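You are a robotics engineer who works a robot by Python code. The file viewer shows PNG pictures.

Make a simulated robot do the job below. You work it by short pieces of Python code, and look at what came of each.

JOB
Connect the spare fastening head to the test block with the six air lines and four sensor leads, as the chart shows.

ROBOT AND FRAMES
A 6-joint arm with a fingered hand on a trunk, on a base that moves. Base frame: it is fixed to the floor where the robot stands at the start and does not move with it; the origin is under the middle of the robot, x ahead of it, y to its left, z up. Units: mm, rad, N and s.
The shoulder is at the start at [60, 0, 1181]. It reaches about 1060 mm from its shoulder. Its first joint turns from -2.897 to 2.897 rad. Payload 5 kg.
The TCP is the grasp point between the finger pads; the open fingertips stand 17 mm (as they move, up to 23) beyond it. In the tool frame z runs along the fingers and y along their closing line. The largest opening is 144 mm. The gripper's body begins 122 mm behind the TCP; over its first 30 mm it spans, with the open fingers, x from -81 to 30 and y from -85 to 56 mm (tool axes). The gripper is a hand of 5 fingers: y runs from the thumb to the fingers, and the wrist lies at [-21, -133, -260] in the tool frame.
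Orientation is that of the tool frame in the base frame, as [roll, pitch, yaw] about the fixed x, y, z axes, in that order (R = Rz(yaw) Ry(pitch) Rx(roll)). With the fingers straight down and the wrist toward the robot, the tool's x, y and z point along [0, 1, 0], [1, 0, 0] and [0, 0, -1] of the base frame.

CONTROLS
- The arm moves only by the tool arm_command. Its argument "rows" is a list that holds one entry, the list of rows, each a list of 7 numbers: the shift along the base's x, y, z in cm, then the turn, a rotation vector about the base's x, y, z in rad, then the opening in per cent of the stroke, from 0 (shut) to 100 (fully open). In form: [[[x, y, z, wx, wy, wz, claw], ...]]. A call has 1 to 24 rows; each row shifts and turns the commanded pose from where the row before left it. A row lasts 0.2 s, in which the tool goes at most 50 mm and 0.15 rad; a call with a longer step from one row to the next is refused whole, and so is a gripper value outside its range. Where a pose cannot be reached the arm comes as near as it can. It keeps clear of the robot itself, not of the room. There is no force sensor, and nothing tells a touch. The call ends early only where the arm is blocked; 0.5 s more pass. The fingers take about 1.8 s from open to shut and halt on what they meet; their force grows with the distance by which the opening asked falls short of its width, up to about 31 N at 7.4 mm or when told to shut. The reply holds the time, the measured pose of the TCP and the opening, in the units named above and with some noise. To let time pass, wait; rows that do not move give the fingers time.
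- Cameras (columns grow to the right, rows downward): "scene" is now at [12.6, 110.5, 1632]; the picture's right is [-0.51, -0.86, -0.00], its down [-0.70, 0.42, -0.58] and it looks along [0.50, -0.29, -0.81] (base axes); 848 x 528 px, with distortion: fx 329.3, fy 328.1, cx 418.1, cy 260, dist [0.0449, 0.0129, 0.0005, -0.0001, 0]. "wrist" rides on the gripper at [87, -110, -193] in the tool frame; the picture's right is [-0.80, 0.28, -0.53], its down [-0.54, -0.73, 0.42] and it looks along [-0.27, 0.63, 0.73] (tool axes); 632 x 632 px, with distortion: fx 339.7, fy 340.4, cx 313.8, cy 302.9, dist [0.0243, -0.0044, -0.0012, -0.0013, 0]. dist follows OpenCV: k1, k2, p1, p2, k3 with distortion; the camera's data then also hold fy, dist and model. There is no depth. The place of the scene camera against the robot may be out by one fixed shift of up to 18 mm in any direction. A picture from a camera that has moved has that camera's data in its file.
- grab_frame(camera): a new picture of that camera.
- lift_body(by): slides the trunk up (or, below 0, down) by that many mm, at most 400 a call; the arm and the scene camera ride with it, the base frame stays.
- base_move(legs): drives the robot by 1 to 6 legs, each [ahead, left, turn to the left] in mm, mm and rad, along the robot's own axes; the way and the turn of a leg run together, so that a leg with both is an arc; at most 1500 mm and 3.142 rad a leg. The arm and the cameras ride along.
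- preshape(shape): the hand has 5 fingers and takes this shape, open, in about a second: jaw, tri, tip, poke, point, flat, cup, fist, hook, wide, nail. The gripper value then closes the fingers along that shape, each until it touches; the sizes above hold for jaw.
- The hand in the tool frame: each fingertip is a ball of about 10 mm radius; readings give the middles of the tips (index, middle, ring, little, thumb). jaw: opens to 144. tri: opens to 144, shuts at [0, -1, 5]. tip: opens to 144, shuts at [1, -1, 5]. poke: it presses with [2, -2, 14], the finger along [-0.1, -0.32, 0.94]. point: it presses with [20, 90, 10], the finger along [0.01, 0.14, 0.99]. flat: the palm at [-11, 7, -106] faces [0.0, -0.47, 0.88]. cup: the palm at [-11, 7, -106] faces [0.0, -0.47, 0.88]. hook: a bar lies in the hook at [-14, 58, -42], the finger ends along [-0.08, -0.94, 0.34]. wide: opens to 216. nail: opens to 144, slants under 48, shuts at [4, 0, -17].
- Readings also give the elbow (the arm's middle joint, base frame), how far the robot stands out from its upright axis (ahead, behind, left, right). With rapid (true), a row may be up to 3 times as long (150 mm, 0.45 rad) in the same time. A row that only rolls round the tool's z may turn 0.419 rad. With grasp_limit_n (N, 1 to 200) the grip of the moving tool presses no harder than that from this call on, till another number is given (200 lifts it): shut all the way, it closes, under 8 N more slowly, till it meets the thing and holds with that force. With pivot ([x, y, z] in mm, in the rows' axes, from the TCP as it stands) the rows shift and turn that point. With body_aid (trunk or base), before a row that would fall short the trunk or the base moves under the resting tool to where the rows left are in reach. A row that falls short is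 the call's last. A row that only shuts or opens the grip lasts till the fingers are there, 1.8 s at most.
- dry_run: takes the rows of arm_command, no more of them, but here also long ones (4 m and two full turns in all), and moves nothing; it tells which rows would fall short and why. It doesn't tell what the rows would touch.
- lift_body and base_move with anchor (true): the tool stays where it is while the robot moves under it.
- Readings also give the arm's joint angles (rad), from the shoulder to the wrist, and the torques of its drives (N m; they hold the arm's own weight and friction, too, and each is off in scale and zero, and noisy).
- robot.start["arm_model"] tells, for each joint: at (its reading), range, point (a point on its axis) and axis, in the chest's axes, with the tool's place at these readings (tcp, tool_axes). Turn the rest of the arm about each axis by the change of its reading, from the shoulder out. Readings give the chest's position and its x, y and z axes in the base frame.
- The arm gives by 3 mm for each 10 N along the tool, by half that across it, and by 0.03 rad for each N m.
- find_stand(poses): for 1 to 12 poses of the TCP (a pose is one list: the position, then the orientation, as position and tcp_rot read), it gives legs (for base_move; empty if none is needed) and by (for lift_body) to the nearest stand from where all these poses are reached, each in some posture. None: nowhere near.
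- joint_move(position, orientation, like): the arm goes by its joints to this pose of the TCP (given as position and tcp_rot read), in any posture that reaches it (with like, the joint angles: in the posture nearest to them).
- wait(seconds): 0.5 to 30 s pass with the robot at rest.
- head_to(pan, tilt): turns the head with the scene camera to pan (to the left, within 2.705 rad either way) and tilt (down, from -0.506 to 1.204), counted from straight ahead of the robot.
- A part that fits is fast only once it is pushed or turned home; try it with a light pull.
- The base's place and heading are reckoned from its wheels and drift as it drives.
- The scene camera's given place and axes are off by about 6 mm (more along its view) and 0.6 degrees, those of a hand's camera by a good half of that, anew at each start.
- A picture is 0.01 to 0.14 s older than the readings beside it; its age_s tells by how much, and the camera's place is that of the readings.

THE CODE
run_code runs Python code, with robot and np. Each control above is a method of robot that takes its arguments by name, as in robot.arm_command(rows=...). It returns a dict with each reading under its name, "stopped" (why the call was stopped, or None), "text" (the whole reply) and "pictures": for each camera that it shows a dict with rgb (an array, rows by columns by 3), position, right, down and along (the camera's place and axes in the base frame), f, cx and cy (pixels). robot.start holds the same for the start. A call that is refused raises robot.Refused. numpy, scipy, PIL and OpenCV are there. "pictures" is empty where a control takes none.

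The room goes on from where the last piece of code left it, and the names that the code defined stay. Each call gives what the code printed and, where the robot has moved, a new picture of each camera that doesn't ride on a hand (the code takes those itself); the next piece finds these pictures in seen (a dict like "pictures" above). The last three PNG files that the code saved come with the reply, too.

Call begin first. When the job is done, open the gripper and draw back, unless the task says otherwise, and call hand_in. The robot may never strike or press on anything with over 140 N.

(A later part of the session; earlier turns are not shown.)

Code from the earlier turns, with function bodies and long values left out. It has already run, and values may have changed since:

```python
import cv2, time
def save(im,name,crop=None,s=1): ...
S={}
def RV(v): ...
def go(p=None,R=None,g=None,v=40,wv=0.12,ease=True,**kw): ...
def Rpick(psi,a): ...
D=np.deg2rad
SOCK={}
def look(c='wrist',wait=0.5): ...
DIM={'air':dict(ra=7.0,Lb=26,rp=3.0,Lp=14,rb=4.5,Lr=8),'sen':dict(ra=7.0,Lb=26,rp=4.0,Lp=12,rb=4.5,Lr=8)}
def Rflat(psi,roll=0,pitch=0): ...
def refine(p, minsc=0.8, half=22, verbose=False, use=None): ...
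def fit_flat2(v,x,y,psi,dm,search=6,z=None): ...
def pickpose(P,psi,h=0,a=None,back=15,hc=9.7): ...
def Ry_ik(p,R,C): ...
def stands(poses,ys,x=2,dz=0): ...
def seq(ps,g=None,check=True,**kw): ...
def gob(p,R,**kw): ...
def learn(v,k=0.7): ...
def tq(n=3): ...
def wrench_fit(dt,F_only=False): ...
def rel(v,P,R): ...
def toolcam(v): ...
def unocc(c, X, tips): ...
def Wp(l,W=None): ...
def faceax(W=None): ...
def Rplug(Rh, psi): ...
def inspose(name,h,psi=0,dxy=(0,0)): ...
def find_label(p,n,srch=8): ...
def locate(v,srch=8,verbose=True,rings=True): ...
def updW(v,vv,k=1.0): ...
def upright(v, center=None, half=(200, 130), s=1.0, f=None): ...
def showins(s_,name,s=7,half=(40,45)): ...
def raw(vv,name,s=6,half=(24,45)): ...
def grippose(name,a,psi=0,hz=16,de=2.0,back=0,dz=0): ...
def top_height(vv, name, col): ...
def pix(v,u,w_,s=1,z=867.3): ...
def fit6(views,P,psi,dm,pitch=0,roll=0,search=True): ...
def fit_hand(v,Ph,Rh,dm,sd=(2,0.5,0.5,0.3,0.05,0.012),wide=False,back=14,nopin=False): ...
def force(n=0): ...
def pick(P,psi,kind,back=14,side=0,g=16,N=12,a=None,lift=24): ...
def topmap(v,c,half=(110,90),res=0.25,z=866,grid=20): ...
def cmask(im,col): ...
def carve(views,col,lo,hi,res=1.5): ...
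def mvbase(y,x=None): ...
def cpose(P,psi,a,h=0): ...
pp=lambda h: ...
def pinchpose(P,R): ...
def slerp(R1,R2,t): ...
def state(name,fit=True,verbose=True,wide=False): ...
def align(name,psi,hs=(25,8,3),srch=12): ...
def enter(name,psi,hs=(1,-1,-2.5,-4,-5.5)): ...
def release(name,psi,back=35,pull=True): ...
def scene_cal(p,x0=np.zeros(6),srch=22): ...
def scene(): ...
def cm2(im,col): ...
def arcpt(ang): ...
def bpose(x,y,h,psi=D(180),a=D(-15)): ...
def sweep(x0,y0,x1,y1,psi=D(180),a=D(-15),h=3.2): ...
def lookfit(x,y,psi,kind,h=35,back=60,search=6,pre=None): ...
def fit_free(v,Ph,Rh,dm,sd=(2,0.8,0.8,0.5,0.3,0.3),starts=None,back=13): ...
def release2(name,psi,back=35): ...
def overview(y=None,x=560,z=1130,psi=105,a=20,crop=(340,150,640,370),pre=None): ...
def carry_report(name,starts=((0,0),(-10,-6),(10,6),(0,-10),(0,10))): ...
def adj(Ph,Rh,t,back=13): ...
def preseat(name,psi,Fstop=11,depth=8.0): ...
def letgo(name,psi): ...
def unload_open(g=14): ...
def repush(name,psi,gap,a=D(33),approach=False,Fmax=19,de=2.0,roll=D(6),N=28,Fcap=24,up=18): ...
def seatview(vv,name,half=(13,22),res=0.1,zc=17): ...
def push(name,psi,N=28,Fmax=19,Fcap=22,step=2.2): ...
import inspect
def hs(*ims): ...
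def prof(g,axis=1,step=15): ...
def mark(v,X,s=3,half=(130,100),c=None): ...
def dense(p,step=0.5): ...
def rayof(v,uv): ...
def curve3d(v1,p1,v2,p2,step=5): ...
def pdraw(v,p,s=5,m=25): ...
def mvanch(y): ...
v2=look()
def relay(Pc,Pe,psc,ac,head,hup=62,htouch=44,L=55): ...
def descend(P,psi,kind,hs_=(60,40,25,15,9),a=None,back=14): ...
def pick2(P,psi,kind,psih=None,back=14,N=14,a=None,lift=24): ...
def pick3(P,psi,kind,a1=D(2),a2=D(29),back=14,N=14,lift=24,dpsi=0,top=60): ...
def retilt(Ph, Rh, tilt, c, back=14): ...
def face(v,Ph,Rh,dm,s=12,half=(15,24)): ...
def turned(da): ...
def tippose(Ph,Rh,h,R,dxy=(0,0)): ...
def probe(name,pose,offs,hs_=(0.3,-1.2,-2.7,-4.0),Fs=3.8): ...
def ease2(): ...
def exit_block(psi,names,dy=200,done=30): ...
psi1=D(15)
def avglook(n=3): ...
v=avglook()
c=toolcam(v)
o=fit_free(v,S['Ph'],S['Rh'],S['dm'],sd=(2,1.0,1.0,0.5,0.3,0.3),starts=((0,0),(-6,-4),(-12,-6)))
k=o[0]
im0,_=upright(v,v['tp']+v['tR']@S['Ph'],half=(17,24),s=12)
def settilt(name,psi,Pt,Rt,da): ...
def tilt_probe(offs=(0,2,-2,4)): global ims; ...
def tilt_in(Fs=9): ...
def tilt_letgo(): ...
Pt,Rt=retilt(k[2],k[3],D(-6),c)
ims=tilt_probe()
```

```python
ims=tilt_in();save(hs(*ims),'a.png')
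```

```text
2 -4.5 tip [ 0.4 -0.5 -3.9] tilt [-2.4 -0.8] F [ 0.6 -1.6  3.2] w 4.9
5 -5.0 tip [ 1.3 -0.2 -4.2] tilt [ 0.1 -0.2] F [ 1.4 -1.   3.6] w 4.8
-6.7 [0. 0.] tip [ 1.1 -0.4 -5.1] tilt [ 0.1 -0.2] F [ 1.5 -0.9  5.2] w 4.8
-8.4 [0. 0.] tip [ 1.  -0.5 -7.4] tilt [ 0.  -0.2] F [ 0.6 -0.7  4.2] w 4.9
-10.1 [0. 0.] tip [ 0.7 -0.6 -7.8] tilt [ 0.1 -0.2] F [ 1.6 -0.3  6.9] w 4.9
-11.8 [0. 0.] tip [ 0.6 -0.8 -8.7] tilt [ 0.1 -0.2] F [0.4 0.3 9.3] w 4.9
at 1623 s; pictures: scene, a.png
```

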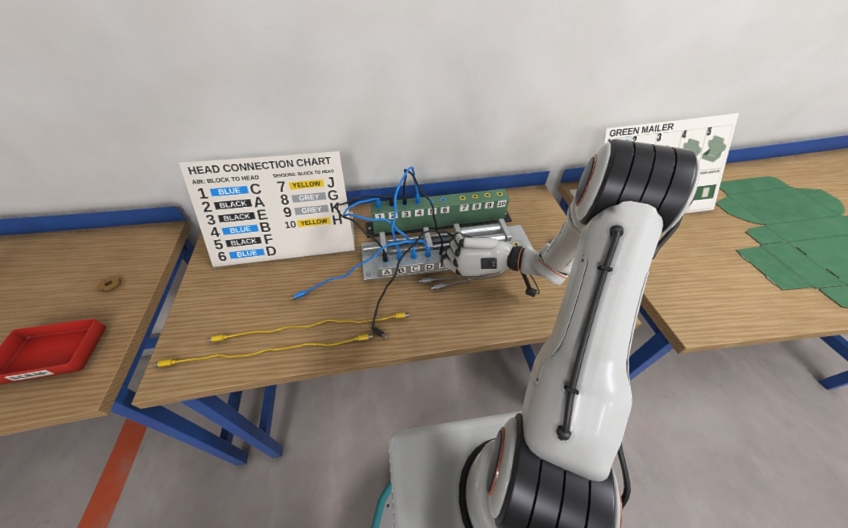

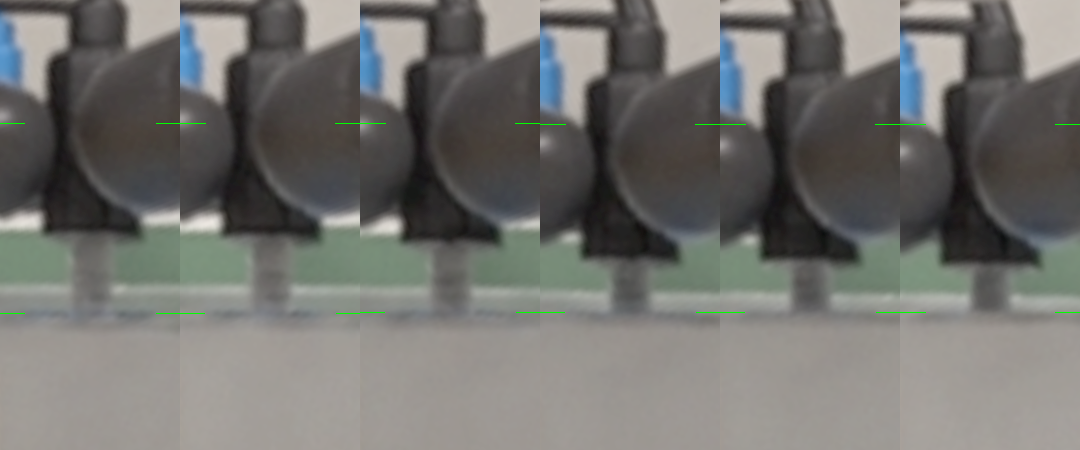

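```python
tilt_letgo();ims=repush('F',psi1,6.3)
save(hs(*ims[:10]),'a.png')
```

```text
-2.2 [0. 0.] [-0.1 -0.3 -0.5] [-1.1 -2.7  5.5] 4.6 1.7
-4.4 [0.  0.2] [-0.1 -0.1 -1. ] [-1.9 -2.   8.1] 4.6 -0.2
-6.6 [0.  0.2] [-0.2  0.  -2.1] [-1.6 -1.1 11.1] 4.6 -0.2
-8.8 [0.  0.2] [-0.1  0.  -2.9] [-3.6 -1.3 15.4] 4.9 -0.2
-11.0 [0.  0.2] [-0.4 -0.1 -4.3] [-3.7 -0.4 16.8] 5.0 -1.2
-13.2 [0.2 0.2] [-0.5 -0.1 -7.8] [-3.6 -1.  12.7] 5.0 -1.2
-15.4 [0.6 0.2] [-0.7 -0.2 -8.3] [-4.8 -0.9 18.9] 5.1 -1.2
-17.6 [1.1 0.2] [-0.6 -0.4 -9. ] [-6.5  0.5 22.6] 5.5 -1.2
at 1640 s; pictures: scene, a.png
```

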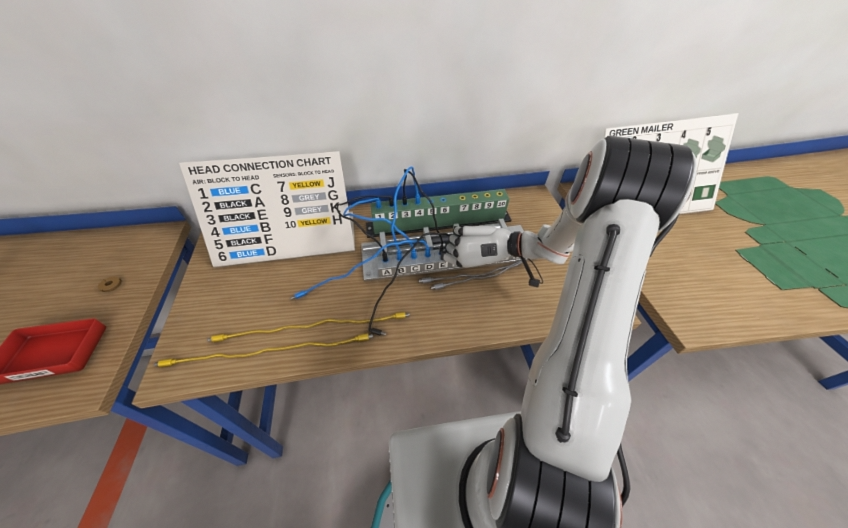

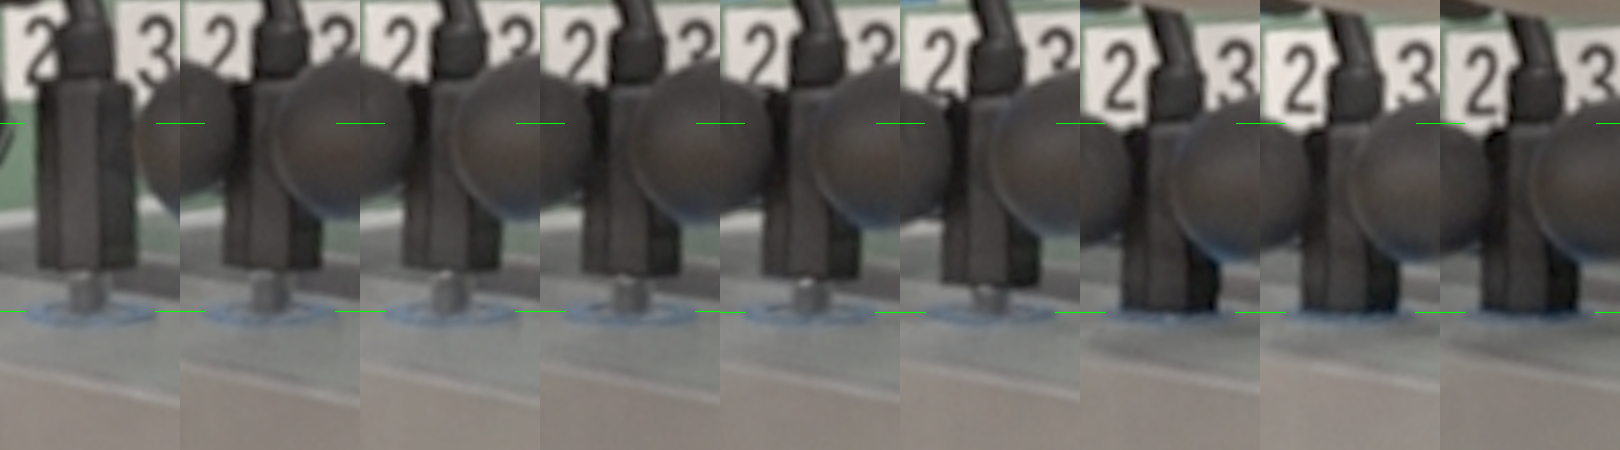

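```python
ease2();ims=release2('F',psi1,back=32)
e=np.array([np.cos(psi1),np.sin(psi1),0])
seq([(S['pc']-e*10+[0,-70,12],S['Rc'])],v=12);v=look();vv=locate(v,5);updW(v,vv);sv=[seatview(vv,n) for n in 'DEF']
seq([(S['pc']+[-60,-20,120],S['Rc']),pinchpose([480,-400,1110],Rpick(D(140),D(0)))],v=25)
v1=look();sc=scene()
save(hs(ims[0],*sv),'a.png');save(hs(v1['rgb'],topmap(v1,(520,-220),half=(170,158),res=0.5)),'w.png')
```

```text
unload -10.1 6.7; unload -7.5 0.8; unload -6.6 -1.2;
 loc 3 7 8 9 C D E F G H J K [-0.678  0.581 -0.299  1.833 -1.371  0.398] res 0.15
at 1656 s; pictures: scene, a.png, w.png
```

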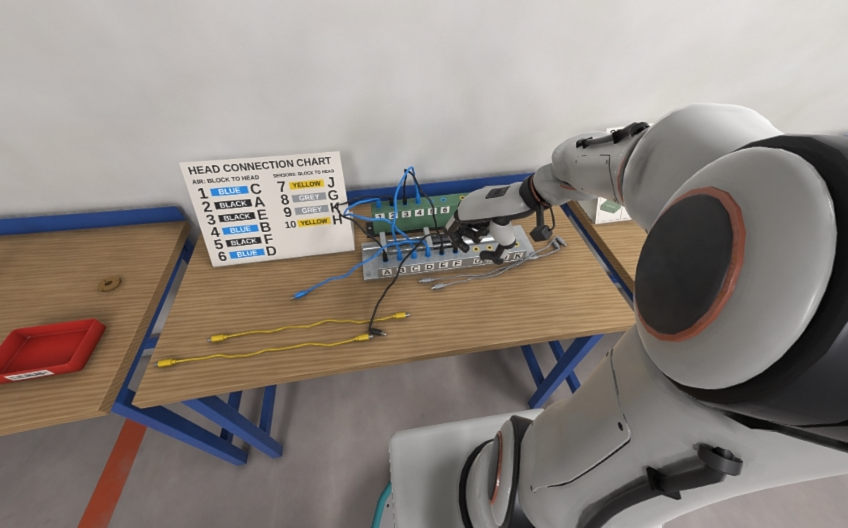

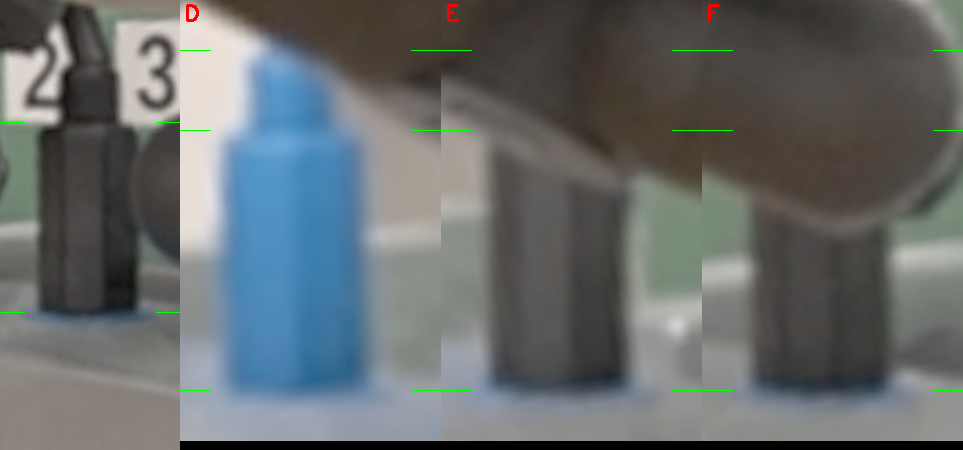

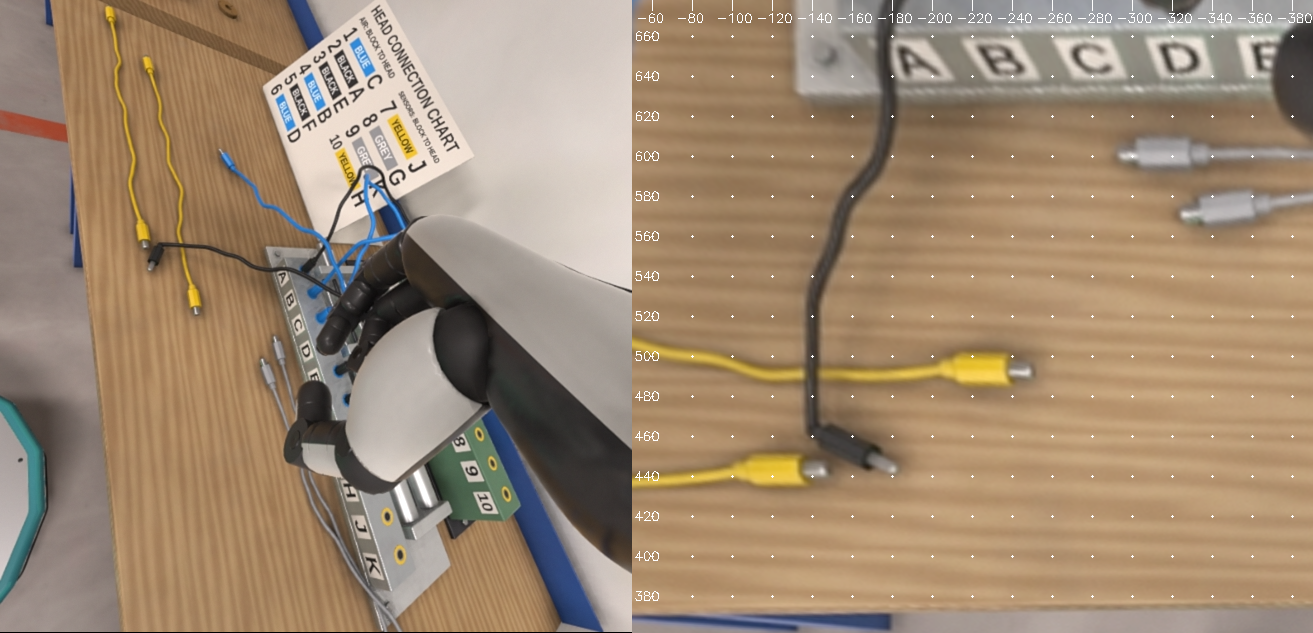

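```python
seq([pinchpose([470,-300,1020],Rpick(D(125),D(-10)))],v=25);v1=look()
seq([pinchpose([470,-220,1060],Rpick(D(190),D(10))),pinchpose([520,-130,1050],Rpick(D(215),D(20)))],v=25);v2=look()
save(hs(*[cv2.resize(x['rgb'],None,fx=1.5,fy=1.5,interpolation=cv2.INTER_CUBIC) for x in (v1,v2)]),'w.png')
```

```text
BAD PATH {'q': array([ 0.015, -0.162,  0.   ,  2.547, -1.965, -0.319,  1.535]), 'margin': np.float64(0.02), 'smin': np.float64(33.3), 'err': np.float64(0.0), 'jump': np.float64(0.18)}
Traceback (most recent call last):
  File "code191", line 2, in <module>
    seq([pinchpose([470,-300,1020],Rpick(D(125),D(-10)))],v=25);v1=look()
    ~~~^^^^^^^^^^^^^^^^^^^^^^^^^^^^^^^^^^^^^^^^^^^^^^^^^^^^^^^^
  File "code26", line 5, in seq
    if c['margin']<0.04 or c['err']>1 or c['smin']<20: print('BAD PATH',c);raise RuntimeError('path')
                                                                           ^^^^^^^^^^^^^^^^^^^^^^^^^^
RuntimeError: path
at 1656 s; pictures: none, as the robot has not moved
```

```python
ps=[cpose([490,-180,905],D(135),D(-10),0),cpose([490,-180,905],D(135),D(-10),90),cpose([490,-180,905],D(145),D(0),0),cpose([470,-330,1080],D(165),D(-10),0),cpose([460,-500,1060],D(205),D(-10),0),cpose([500,-680,960],D(240),D(-10),0)]
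stands(ps,[-400,-300,-200,-100,0])
```

```text
-400 [(0.15, 33), (0.17, 12), (0.26, 47), (0.27, 113), (0.66, 122), (0.51, 81)] [ 0.589  0.822  0.     1.317 -2.356 -2.043  0.535]
-300 [(0.08, 41), (0.09, 33), (0.22, 62), (0.35, 130), (0.74, 108), (0.56, 54)] [ 0.706  1.017  0.     0.966 -2.27  -2.302  0.598]
-200 [(0.09, 51), (0.1, 57), (0.26, 79), (0.5, 130), (0.77, 89), None] None
-100 [(0.19, 66), (0.2, 80), (0.38, 97), (0.71, 120), (0.51, 58), None] None
0 [(0.35, 83), (0.36, 99), (0.56, 110), (0.86, 104), None, None] None
at 1656 s; pictures: none, as the robot has not moved
```

```python
mvanch(-240)
seq([pinchpose([470,-270,1000],Rpick(D(145),D(-5)))],v=25);v1=look()
seq([pinchpose([500,-200,1060],Rpick(D(190),D(10))),pinchpose([560,-130,1080],Rpick(D(215),D(20)))],v=25);v2=look()
save(hs(*[cv2.resize(x['rgb'],None,fx=1.5,fy=1.5,interpolation=cv2.INTER_CUBIC) for x in (v1,v2)]),'w.png');print(v1['position'],v2['position'])
```

```text
[2.0, -237.9, -0.003]
None [ 482.2 -398.4 1094.8]
[ 321.599 -302.498 1174.224] [ 608.277 -235.865 1280.455]
at 1667 s; pictures: scene, w.png
```

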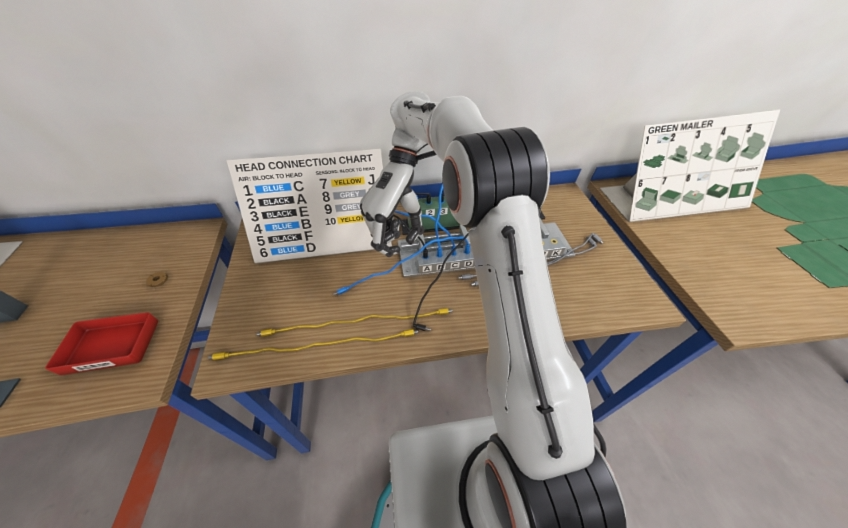

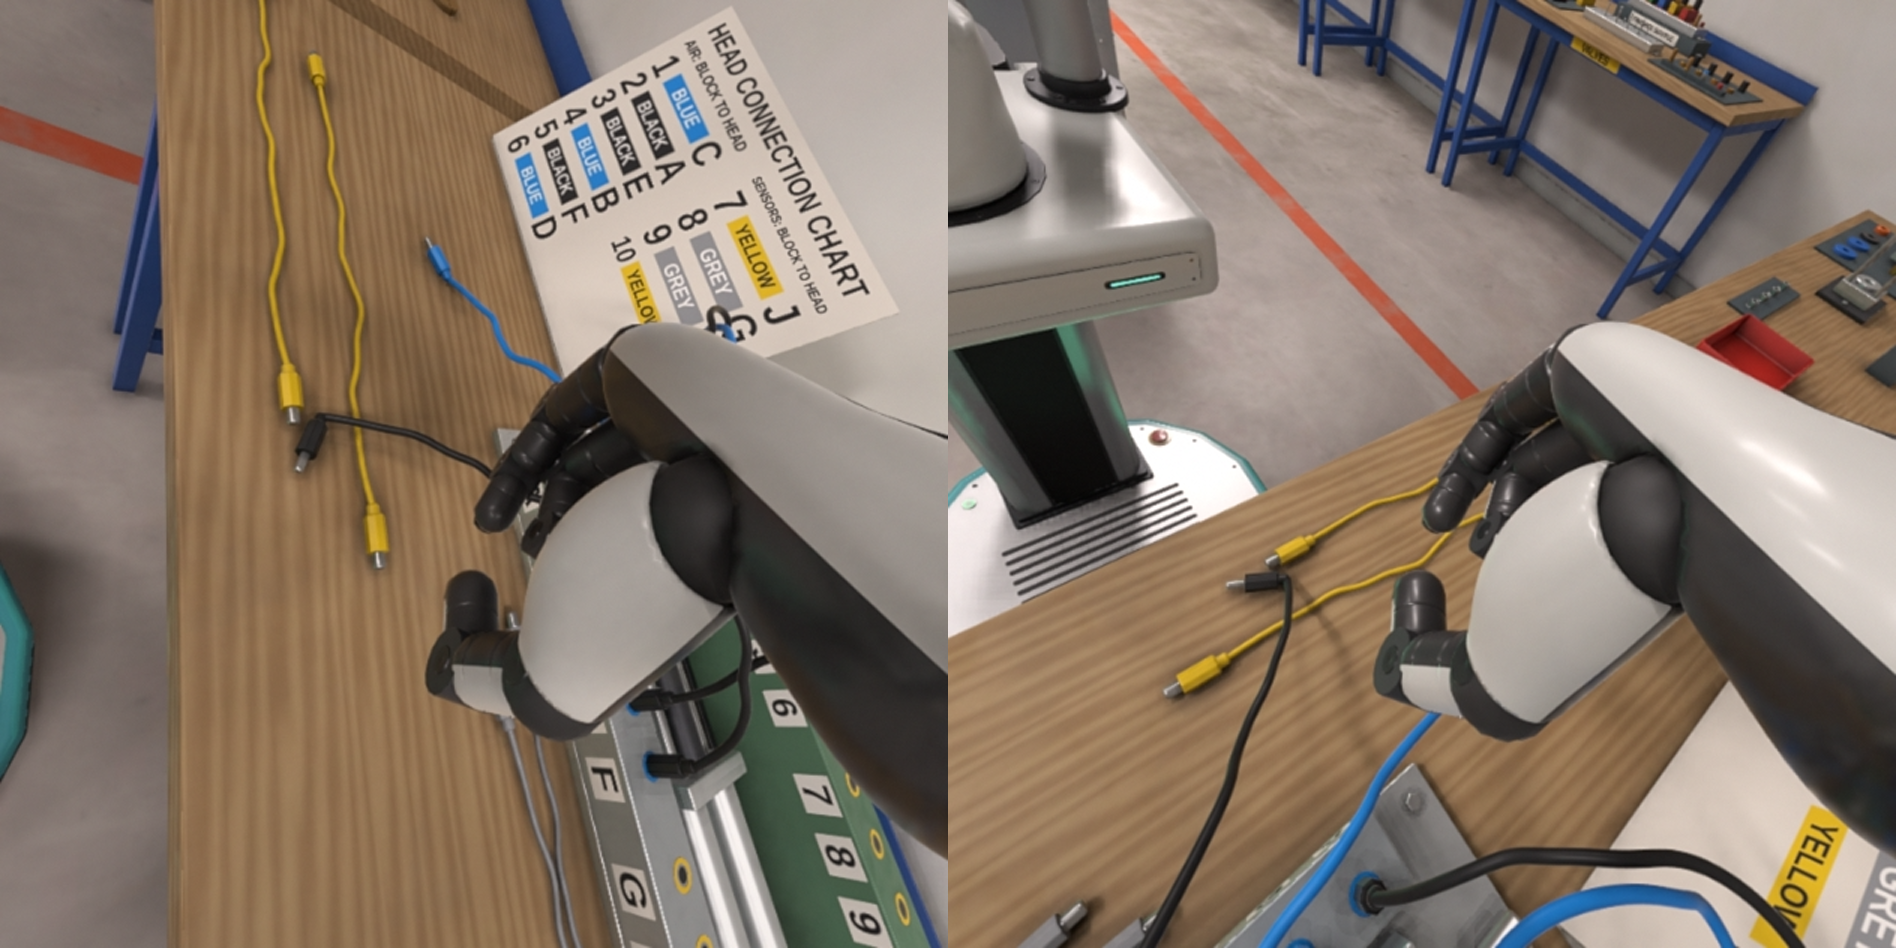

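```python
un=lambda p,s=1.5:[((a+.5)/s-.5,(b+.5)/s-.5) for a,b in p]
p1=un([(321,417),(350,421),(380,427),(410,434),(430,442),(455,455),(485,470)]);p2=un([(338,578),(341,610),(335,640),(318,680),(297,730),(284,770),(262,820)])
def snapdark(v,p,r=3):
    g=cv2.GaussianBlur(v['rgb'][...,0].astype(np.float32),(0,0),1.2);p=np.array(p,float);t=np.gradient(p,axis=0);n=t[:,::-1]*[1,-1];n/=np.linalg.norm(n,axis=1)[:,None];o=np.linspace(-r,r,25);out=[]
    for a,b in zip(p,n):
        q=(a+o[:,None]*b).astype(np.float32);val=cv2.remap(g,q[None,:,0],q[None,:,1],cv2.INTER_LINEAR)[0];w=np.maximum(val.max()*0.4+val.min()*0.6-val,0);out.append((q*w[:,None]).sum(0)/w.sum())
    return out
p1=snapdark(v1,p1);p2=snapdark(v2,p2)
C=curve3d(v1,p1,v2,p2);print(C.round(1));save(hs(pdraw(v1,p1,s=4),pdraw(v2,p2,s=3)),'a.png')
```

```text
[[ 464.  -142.1  867.4    0.2]
 [ 468.  -143.7  870.6    0.1]
 [ 471.6 -145.7  874.4    0. ]
 [ 475.2 -147.6  878.1    0.1]
 [ 479.1 -149.4  881.4    0. ]
 [ 483.2 -151.3  883.9    0.2]
 [ 487.  -153.4  886.9    0.2]
 [ 491.  -155.3  889.5    0.2]
 [ 494.9 -157.4  892.4    0.1]
 [ 498.2 -160.   896.2    0.2]
 [ 501.6 -162.4  899.8    0.1]
 [ 504.8 -165.   903.6    0. ]
 [ 508.1 -167.5  907.2    0.2]
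 [ 511.6 -170.3  909.9    0.1]
 [ 515.  -173.3  912.5    0.1]
 [ 518.4 -176.2  915.2    0.1]
 [ 521.5 -179.6  917.7    0. ]
 [ 524.8 -182.9  920.     0.2]
 [ 527.8 -186.3  922.5    0.1]
 [ 531.  -189.6  924.8    0.1]
 [ 534.1 -192.9  927.3    0.1]
 [ 537.3 -196.1  929.6    0.1]
 [ 540.1 -199.5  932.4    0. ]
 [ 542.8 -202.9  935.2    0.2]]
at 1667 s; pictures: a.png
```

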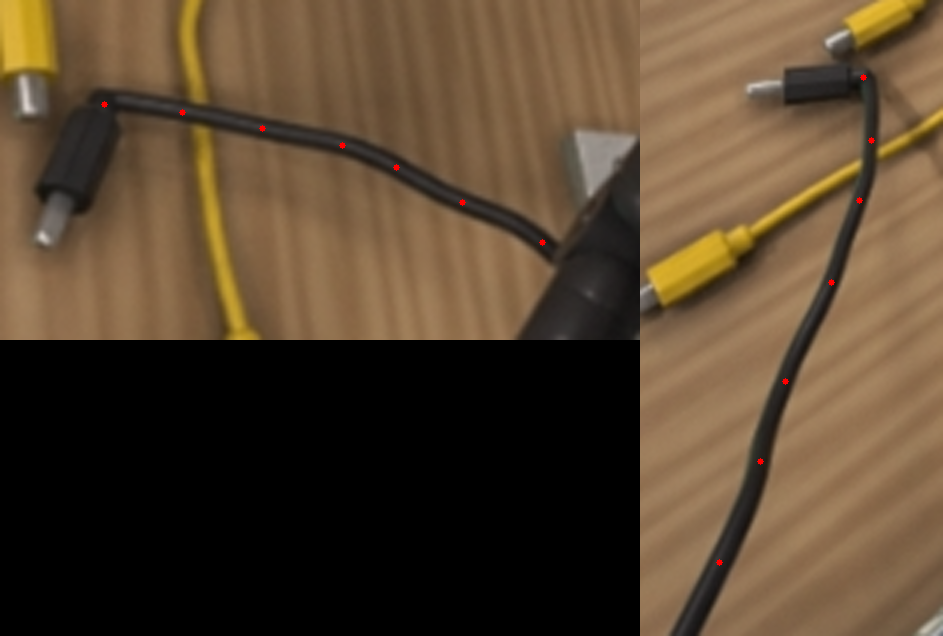

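```python
Pc=np.array([502,-162,900.]);psc=D(147);ac=D(-8)
seq([cpose(Pc,D(170),D(0),130),cpose(Pc,psc,ac,60)],v=25,g=16)
gob(*cpose(Pc,psc,ac,30),g=16,v=12);vv_=look();learn(vv_,0.8);gob(*cpose(Pc,psc,ac,10),v=6);gob(*cpose(Pc,psc,ac,-2.5),v=4);va=look()
go(g=0,grasp_limit_n=8);gob(*cpose(Pc+[3,-3,0],psc,ac,50),v=8);gob(*cpose(Pc+[8,-15,0],psc,ac,95),v=10);vb=look()
save(hs(*[upright(x,half=(130,130),s=2.2)[0] for x in (va,vb)]),'w.png')
```

```text
at 1684 s; pictures: scene, w.png
```

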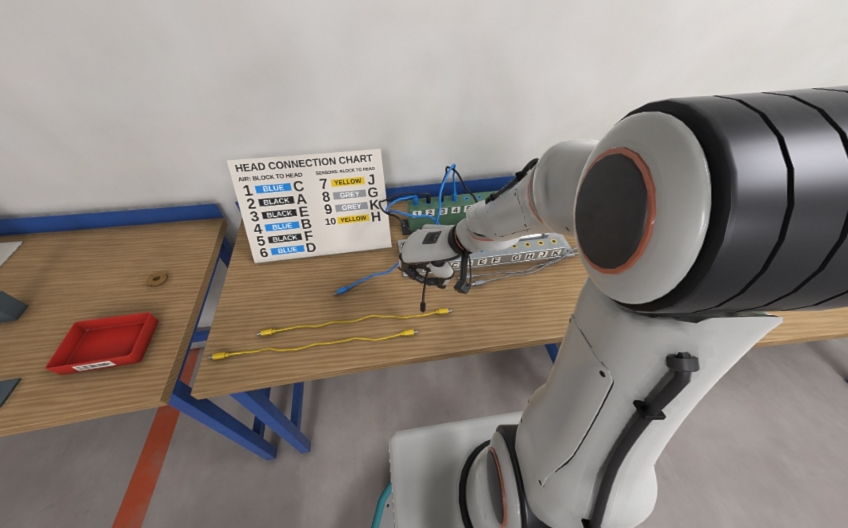

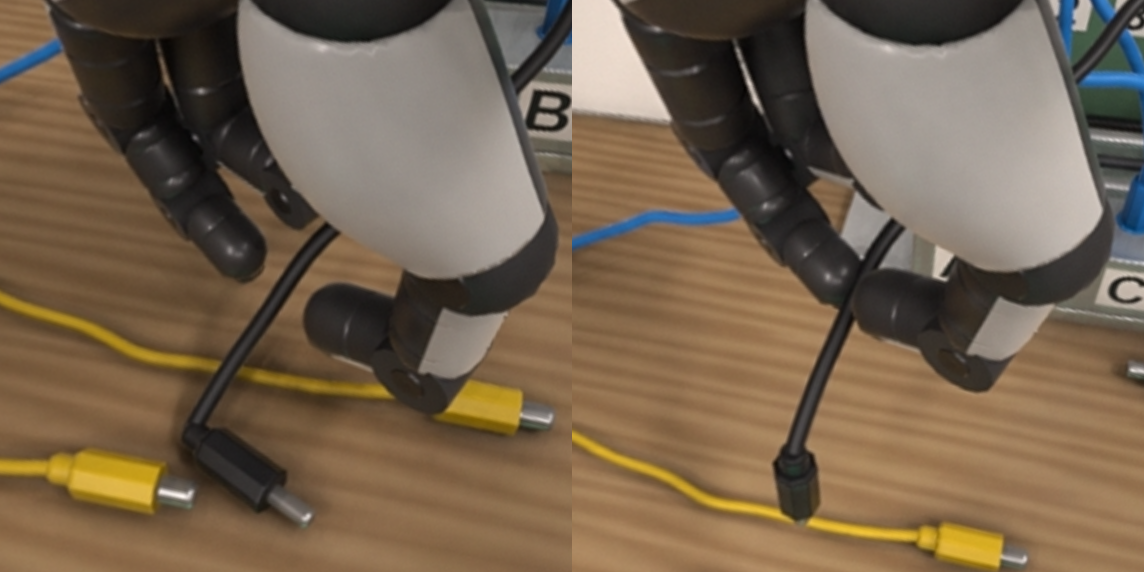

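```python
seq([cpose([430,-290,1015],D(168),ac,0)],v=15,wv=0.06);va=look()
mvbase(-500)
seq([cpose([430,-570,1010],D(205),ac,0)],v=15,wv=0.06);mvanch(-700)
Pe=np.array([513,-706,890.]);psc=D(235);head=D(233);off=45*np.array([np.cos(head),np.sin(head),0])
seq([cpose(Pe+0.3*off,D(230),ac,85)],v=12,wv=0.06);vb=look();learn(vb,1)
save(hs(*[upright(x,half=(130,130),s=2.2)[0] for x in (va,vb)]),'w.png')
```

```text
[2.8, -510.5, -0.001]
[-0.9, -698.6, -0.004]
None [ 431.8 -567.5  996.4]
at 1704 s; pictures: scene, w.png
```

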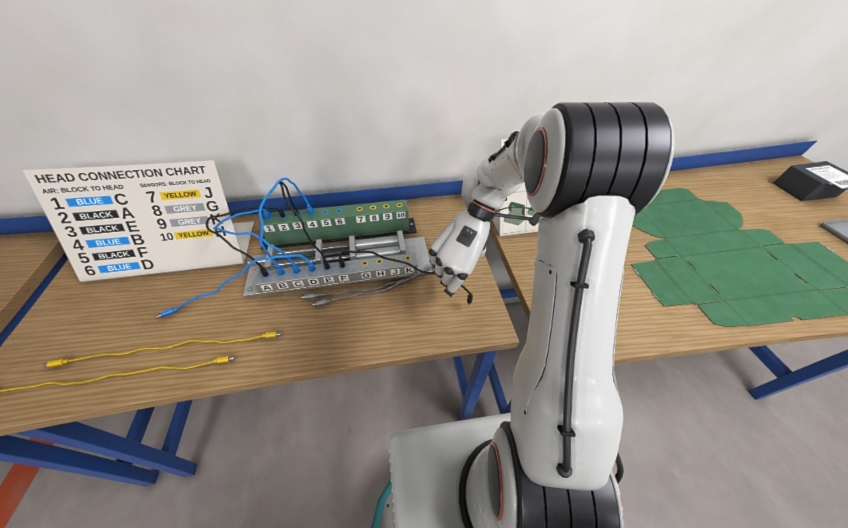

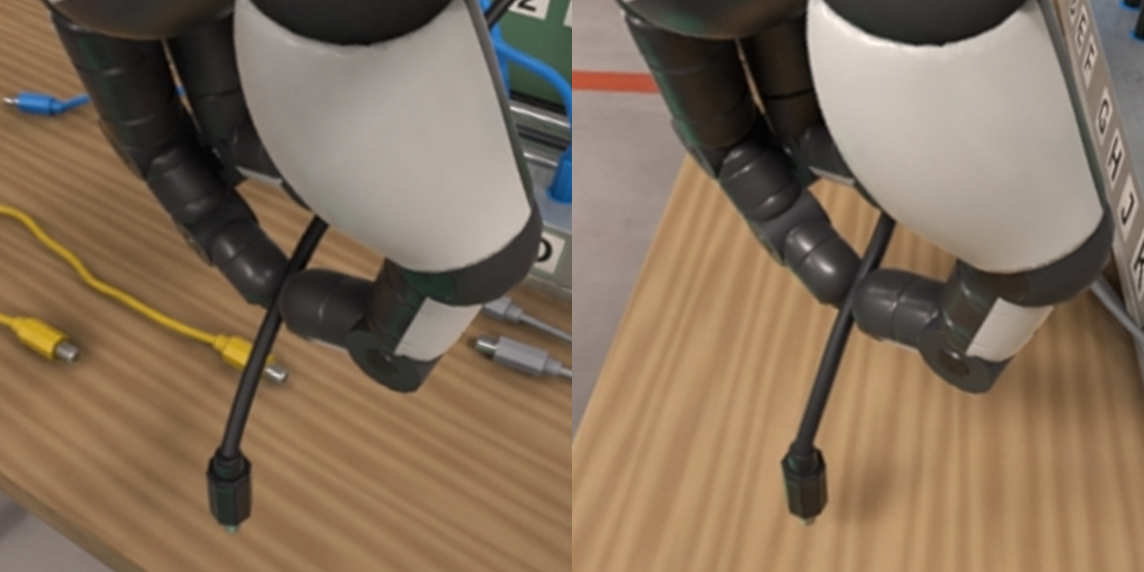

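```python
Pe=np.array([518,-698,890.]);off=40*np.array([np.cos(head),np.sin(head),0])
for f,h in ((0.9,60),(1,44),(0.6,33),(0.3,18),(0.1,4),(0,-2.5)): gob(*cpose(Pe+f*off,psc,ac,h),v=6)
vc=look();go(g=16,grasp_limit_n=5);gob(*cpose(Pe,psc,ac,50),v=8);vd=look()
save(hs(*[upright(x,(480,-750,867),half=(130,110),s=1.8)[0] for x in (vc,vd)],topmap(vd,(480,-750),half=(90,80),res=0.25)),'w.png')
```

```text
at 1717 s; pictures: scene, w.png
```

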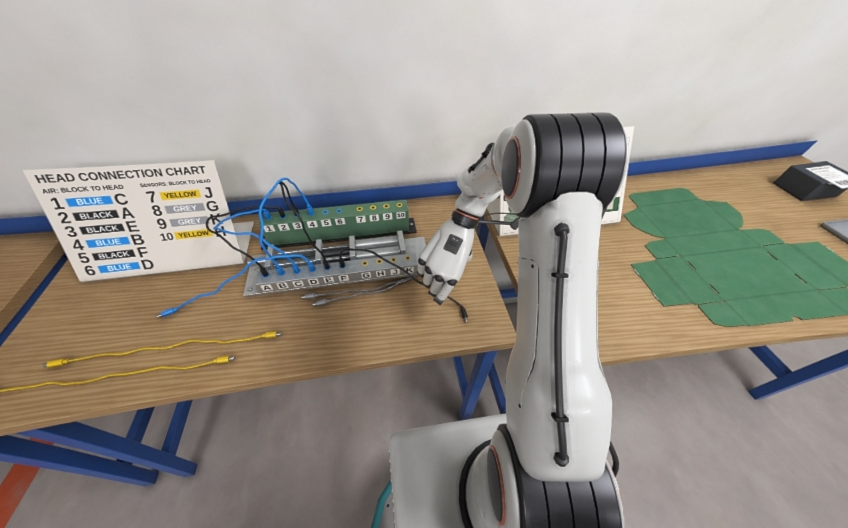

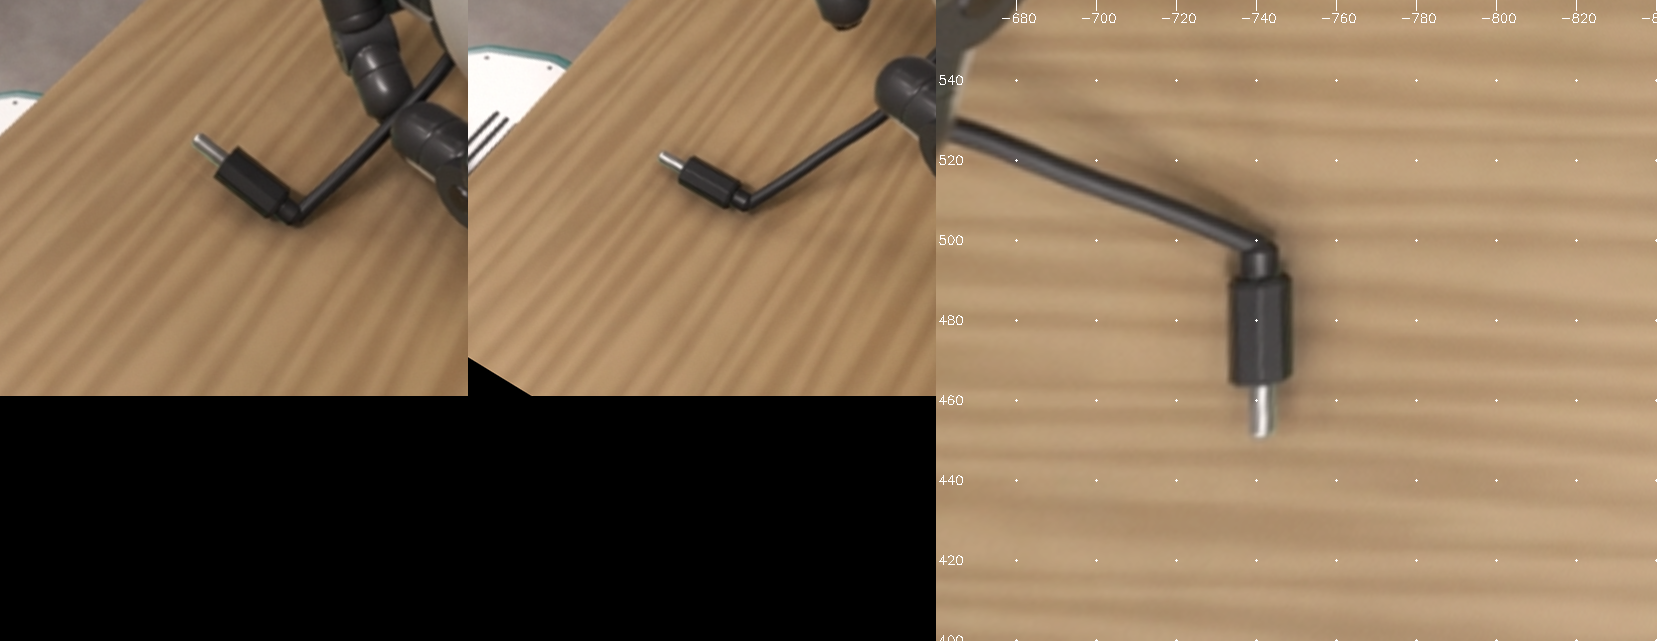

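```python
src=inspect.getsource(pick3).replace("gob(*pp(lift,a2),v=8);go(g=0,grasp_limit_n=N);v=look()","gob(*pp(h+2.0,a2),v=4);go(g=0,grasp_limit_n=N);gob(*pp(lift,a2),v=8);v=look()")
exec(src);SRC={'pick3':src}
P,psi,sc_=fit_flat2(vd,464,-741,D(181),DIM['air'],search=6);print(P,np.rad2deg(psi),sc_)
seq([pickpose(P,psi,110,a=D(5))],v=20)
print(pick3(P,psi,'air',a1=D(12),a2=D(29),dpsi=D(2),N=16))
```

```text
[ 466.046 -740.923  867.3  ] 178.68298030160508 120.18495822905722
 h 8 [ 0.1 -1.4  0.1] [0.2 0.1 0.2] [ 465.9 -741.9  867.3] 179.3 103
 h 4 [-0.1 -0.8 -1.4] [ 0.1 -0.2  0.3] [ 465.4 -742.1  867.3] 178.1 105
 h 2 [0.2 0.1 0.5] [0.4 0.1 0.4] [ 465.5 -740.8  867.3] 177.8 105
 h 0.7 [-0.2 -0.4  0.5] [-0.2 -0.1  1.1] [ 464.9 -741.2  867.3] 179.4 107
 h -0.6 [ 0.4 -0.   0.2] [ 0.1 -0.1  3. ] [ 465.2 -741.4  867.3] 177.0 109
 shut 10.0 [  5.3  12.9 -16. ] [  2.7 -17.7 -18. ] [-0.5 -0.2  3.5]
  a 18 8.0 [ 0.2 -0.6 -0.3] [-0.2 -0.3  1.7]
  a 23 8.0 [ 1.  -0.5 -0.3] [ 0.6 -0.2  2.8]
  a 29 7.9 [0.9 0.2 1. ] [ 1.1  0.5 -0.1]
 flat [ 465.827 -740.01   867.3  ] 174.21829660911067 84.69786852419435
 table fit [ 0.134  0.03  -0.124  2.277 -0.867 -0.328] 111 [15.068  0.53  -5.84 ] [0.874 0.124 0.469]
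 lifted 7.2 [  5.5  13.1 -16.1] [  3.2 -16.9 -17.6] [ 0.024  0.248 -0.25  -0.46   0.538  0.515] 125
True
at 1739 s; pictures: scene, a.png
```

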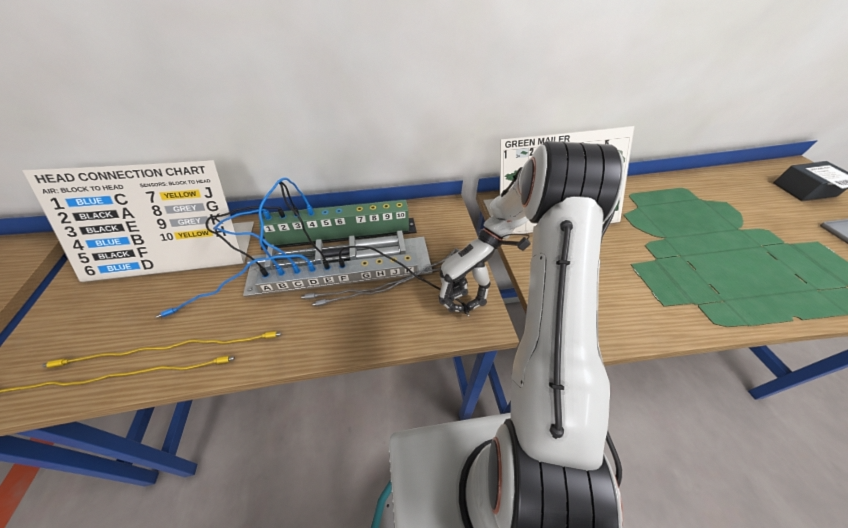

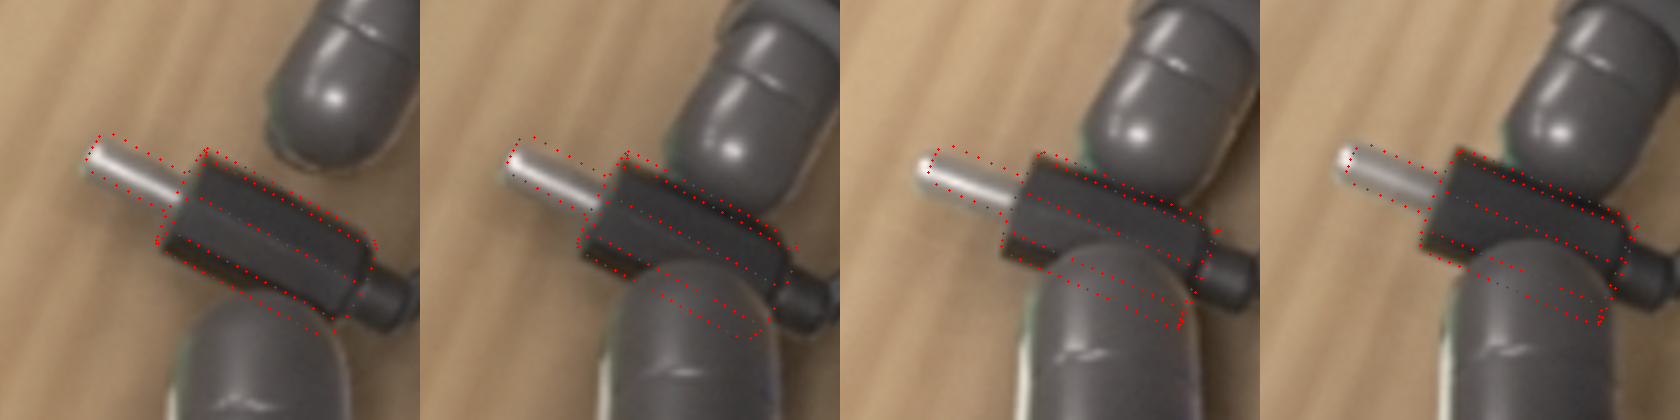

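```python
S['Ph0'],S['Rh0']=S['Ph'],S['Rh'];psi1=D(15)
pe,Re=inspose('5',55,psi1,(-10,-15));R0=S['Rc'].copy()
ps=[pinchpose([510,-710,950],slerp(R0,Re,0.1)),pinchpose([600,-690,1030],slerp(R0,Re,0.5)),pinchpose([700,-660,1080],Re)]
seq(ps,v=20,wv=0.08);print(S['w']);mvanch(-430)
seq([pinchpose([810,-560,1080],Re),pinchpose([835,-470,1060],Re),(pe,Re)],v=15);sc=scene()
def tiltview(ts=(4,0,-4,-8,-12)):
    global c,k
    v=avglook();c=toolcam(v);print(S['w'],v['tips'][[0,4]].ravel())
    o=fit_free(v,S['Ph'],S['Rh'],S['dm'],sd=(2,1.0,1.0,0.5,0.3,0.3),starts=((0,0),(-6,2),(-12,4),(6,-2)));o.sort(key=lambda a:-a[0])
    k=o[0];ims=[];u=k[2]-c['position'];print('fit tilt',np.rad2deg(np.arcsin(u@k[3][:,0]/np.linalg.norm(u))).round(1))
    for t in ts:
        P_,R_=retilt(k[2],k[3],D(t),c);print(t,P_.round(1),R_[:,0].round(3),np.rad2deg(np.arctan2(R_[2,0],R_[0,0])).round(1));ims.append(face(v,P_,R_,S['dm'],s=11,half=(13,26)))
    im0,_=upright(v,v['tp']+v['tR']@(k[2]+3*k[3][:,0]),half=(16,26),s=11)
    save(hs((255*(im0/255.)**0.5).astype(np.uint8),*ims),'a.png');return v
v=tiltview();save(hs(upright(v,s=1.4,half=(260,200))[0],cv2.resize(sc['rgb'][120:320,300:570],None,fx=3,fy=3,interpolation=cv2.INTER_CUBIC)),'w.png')
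```

```text
6.9
[2.7, -430.4, 0.0]
None [ 718.9 -648.6 1072.2]
7.3 [  5.5  13.1 -16.1   3.2 -16.9 -17.6]
(0, 0) [  0.8   0.4   0.4  -3.7 -10.2   6.2] 200.1
(-6, 2) [ 0.8  0.1  0.  -4.4 -7.   4.4] 199.6
(-12, 4) [ 0.8  0.1  0.  -4.7 -7.   4.4] 199.5
(6, -2) [-0.1 -0.  -0.4 -3.3  0.2 -0.2] 187.1
fit tilt -2.1
4 [16.4 -0.7 -6.3] [0.913 0.062 0.402] 23.8
0 [16.7 -1.2 -7.1] [0.938 0.029 0.346] 20.3
-4 [17.  -1.7 -7.9] [ 0.958 -0.005  0.288] 16.8
-8 [17.3 -2.1 -8.7] [ 0.973 -0.038  0.229] 13.3
-12 [17.7 -2.6 -9.5] [ 0.983 -0.072  0.169] 9.7
at 1761 s; pictures: scene, a.png, w.png
```

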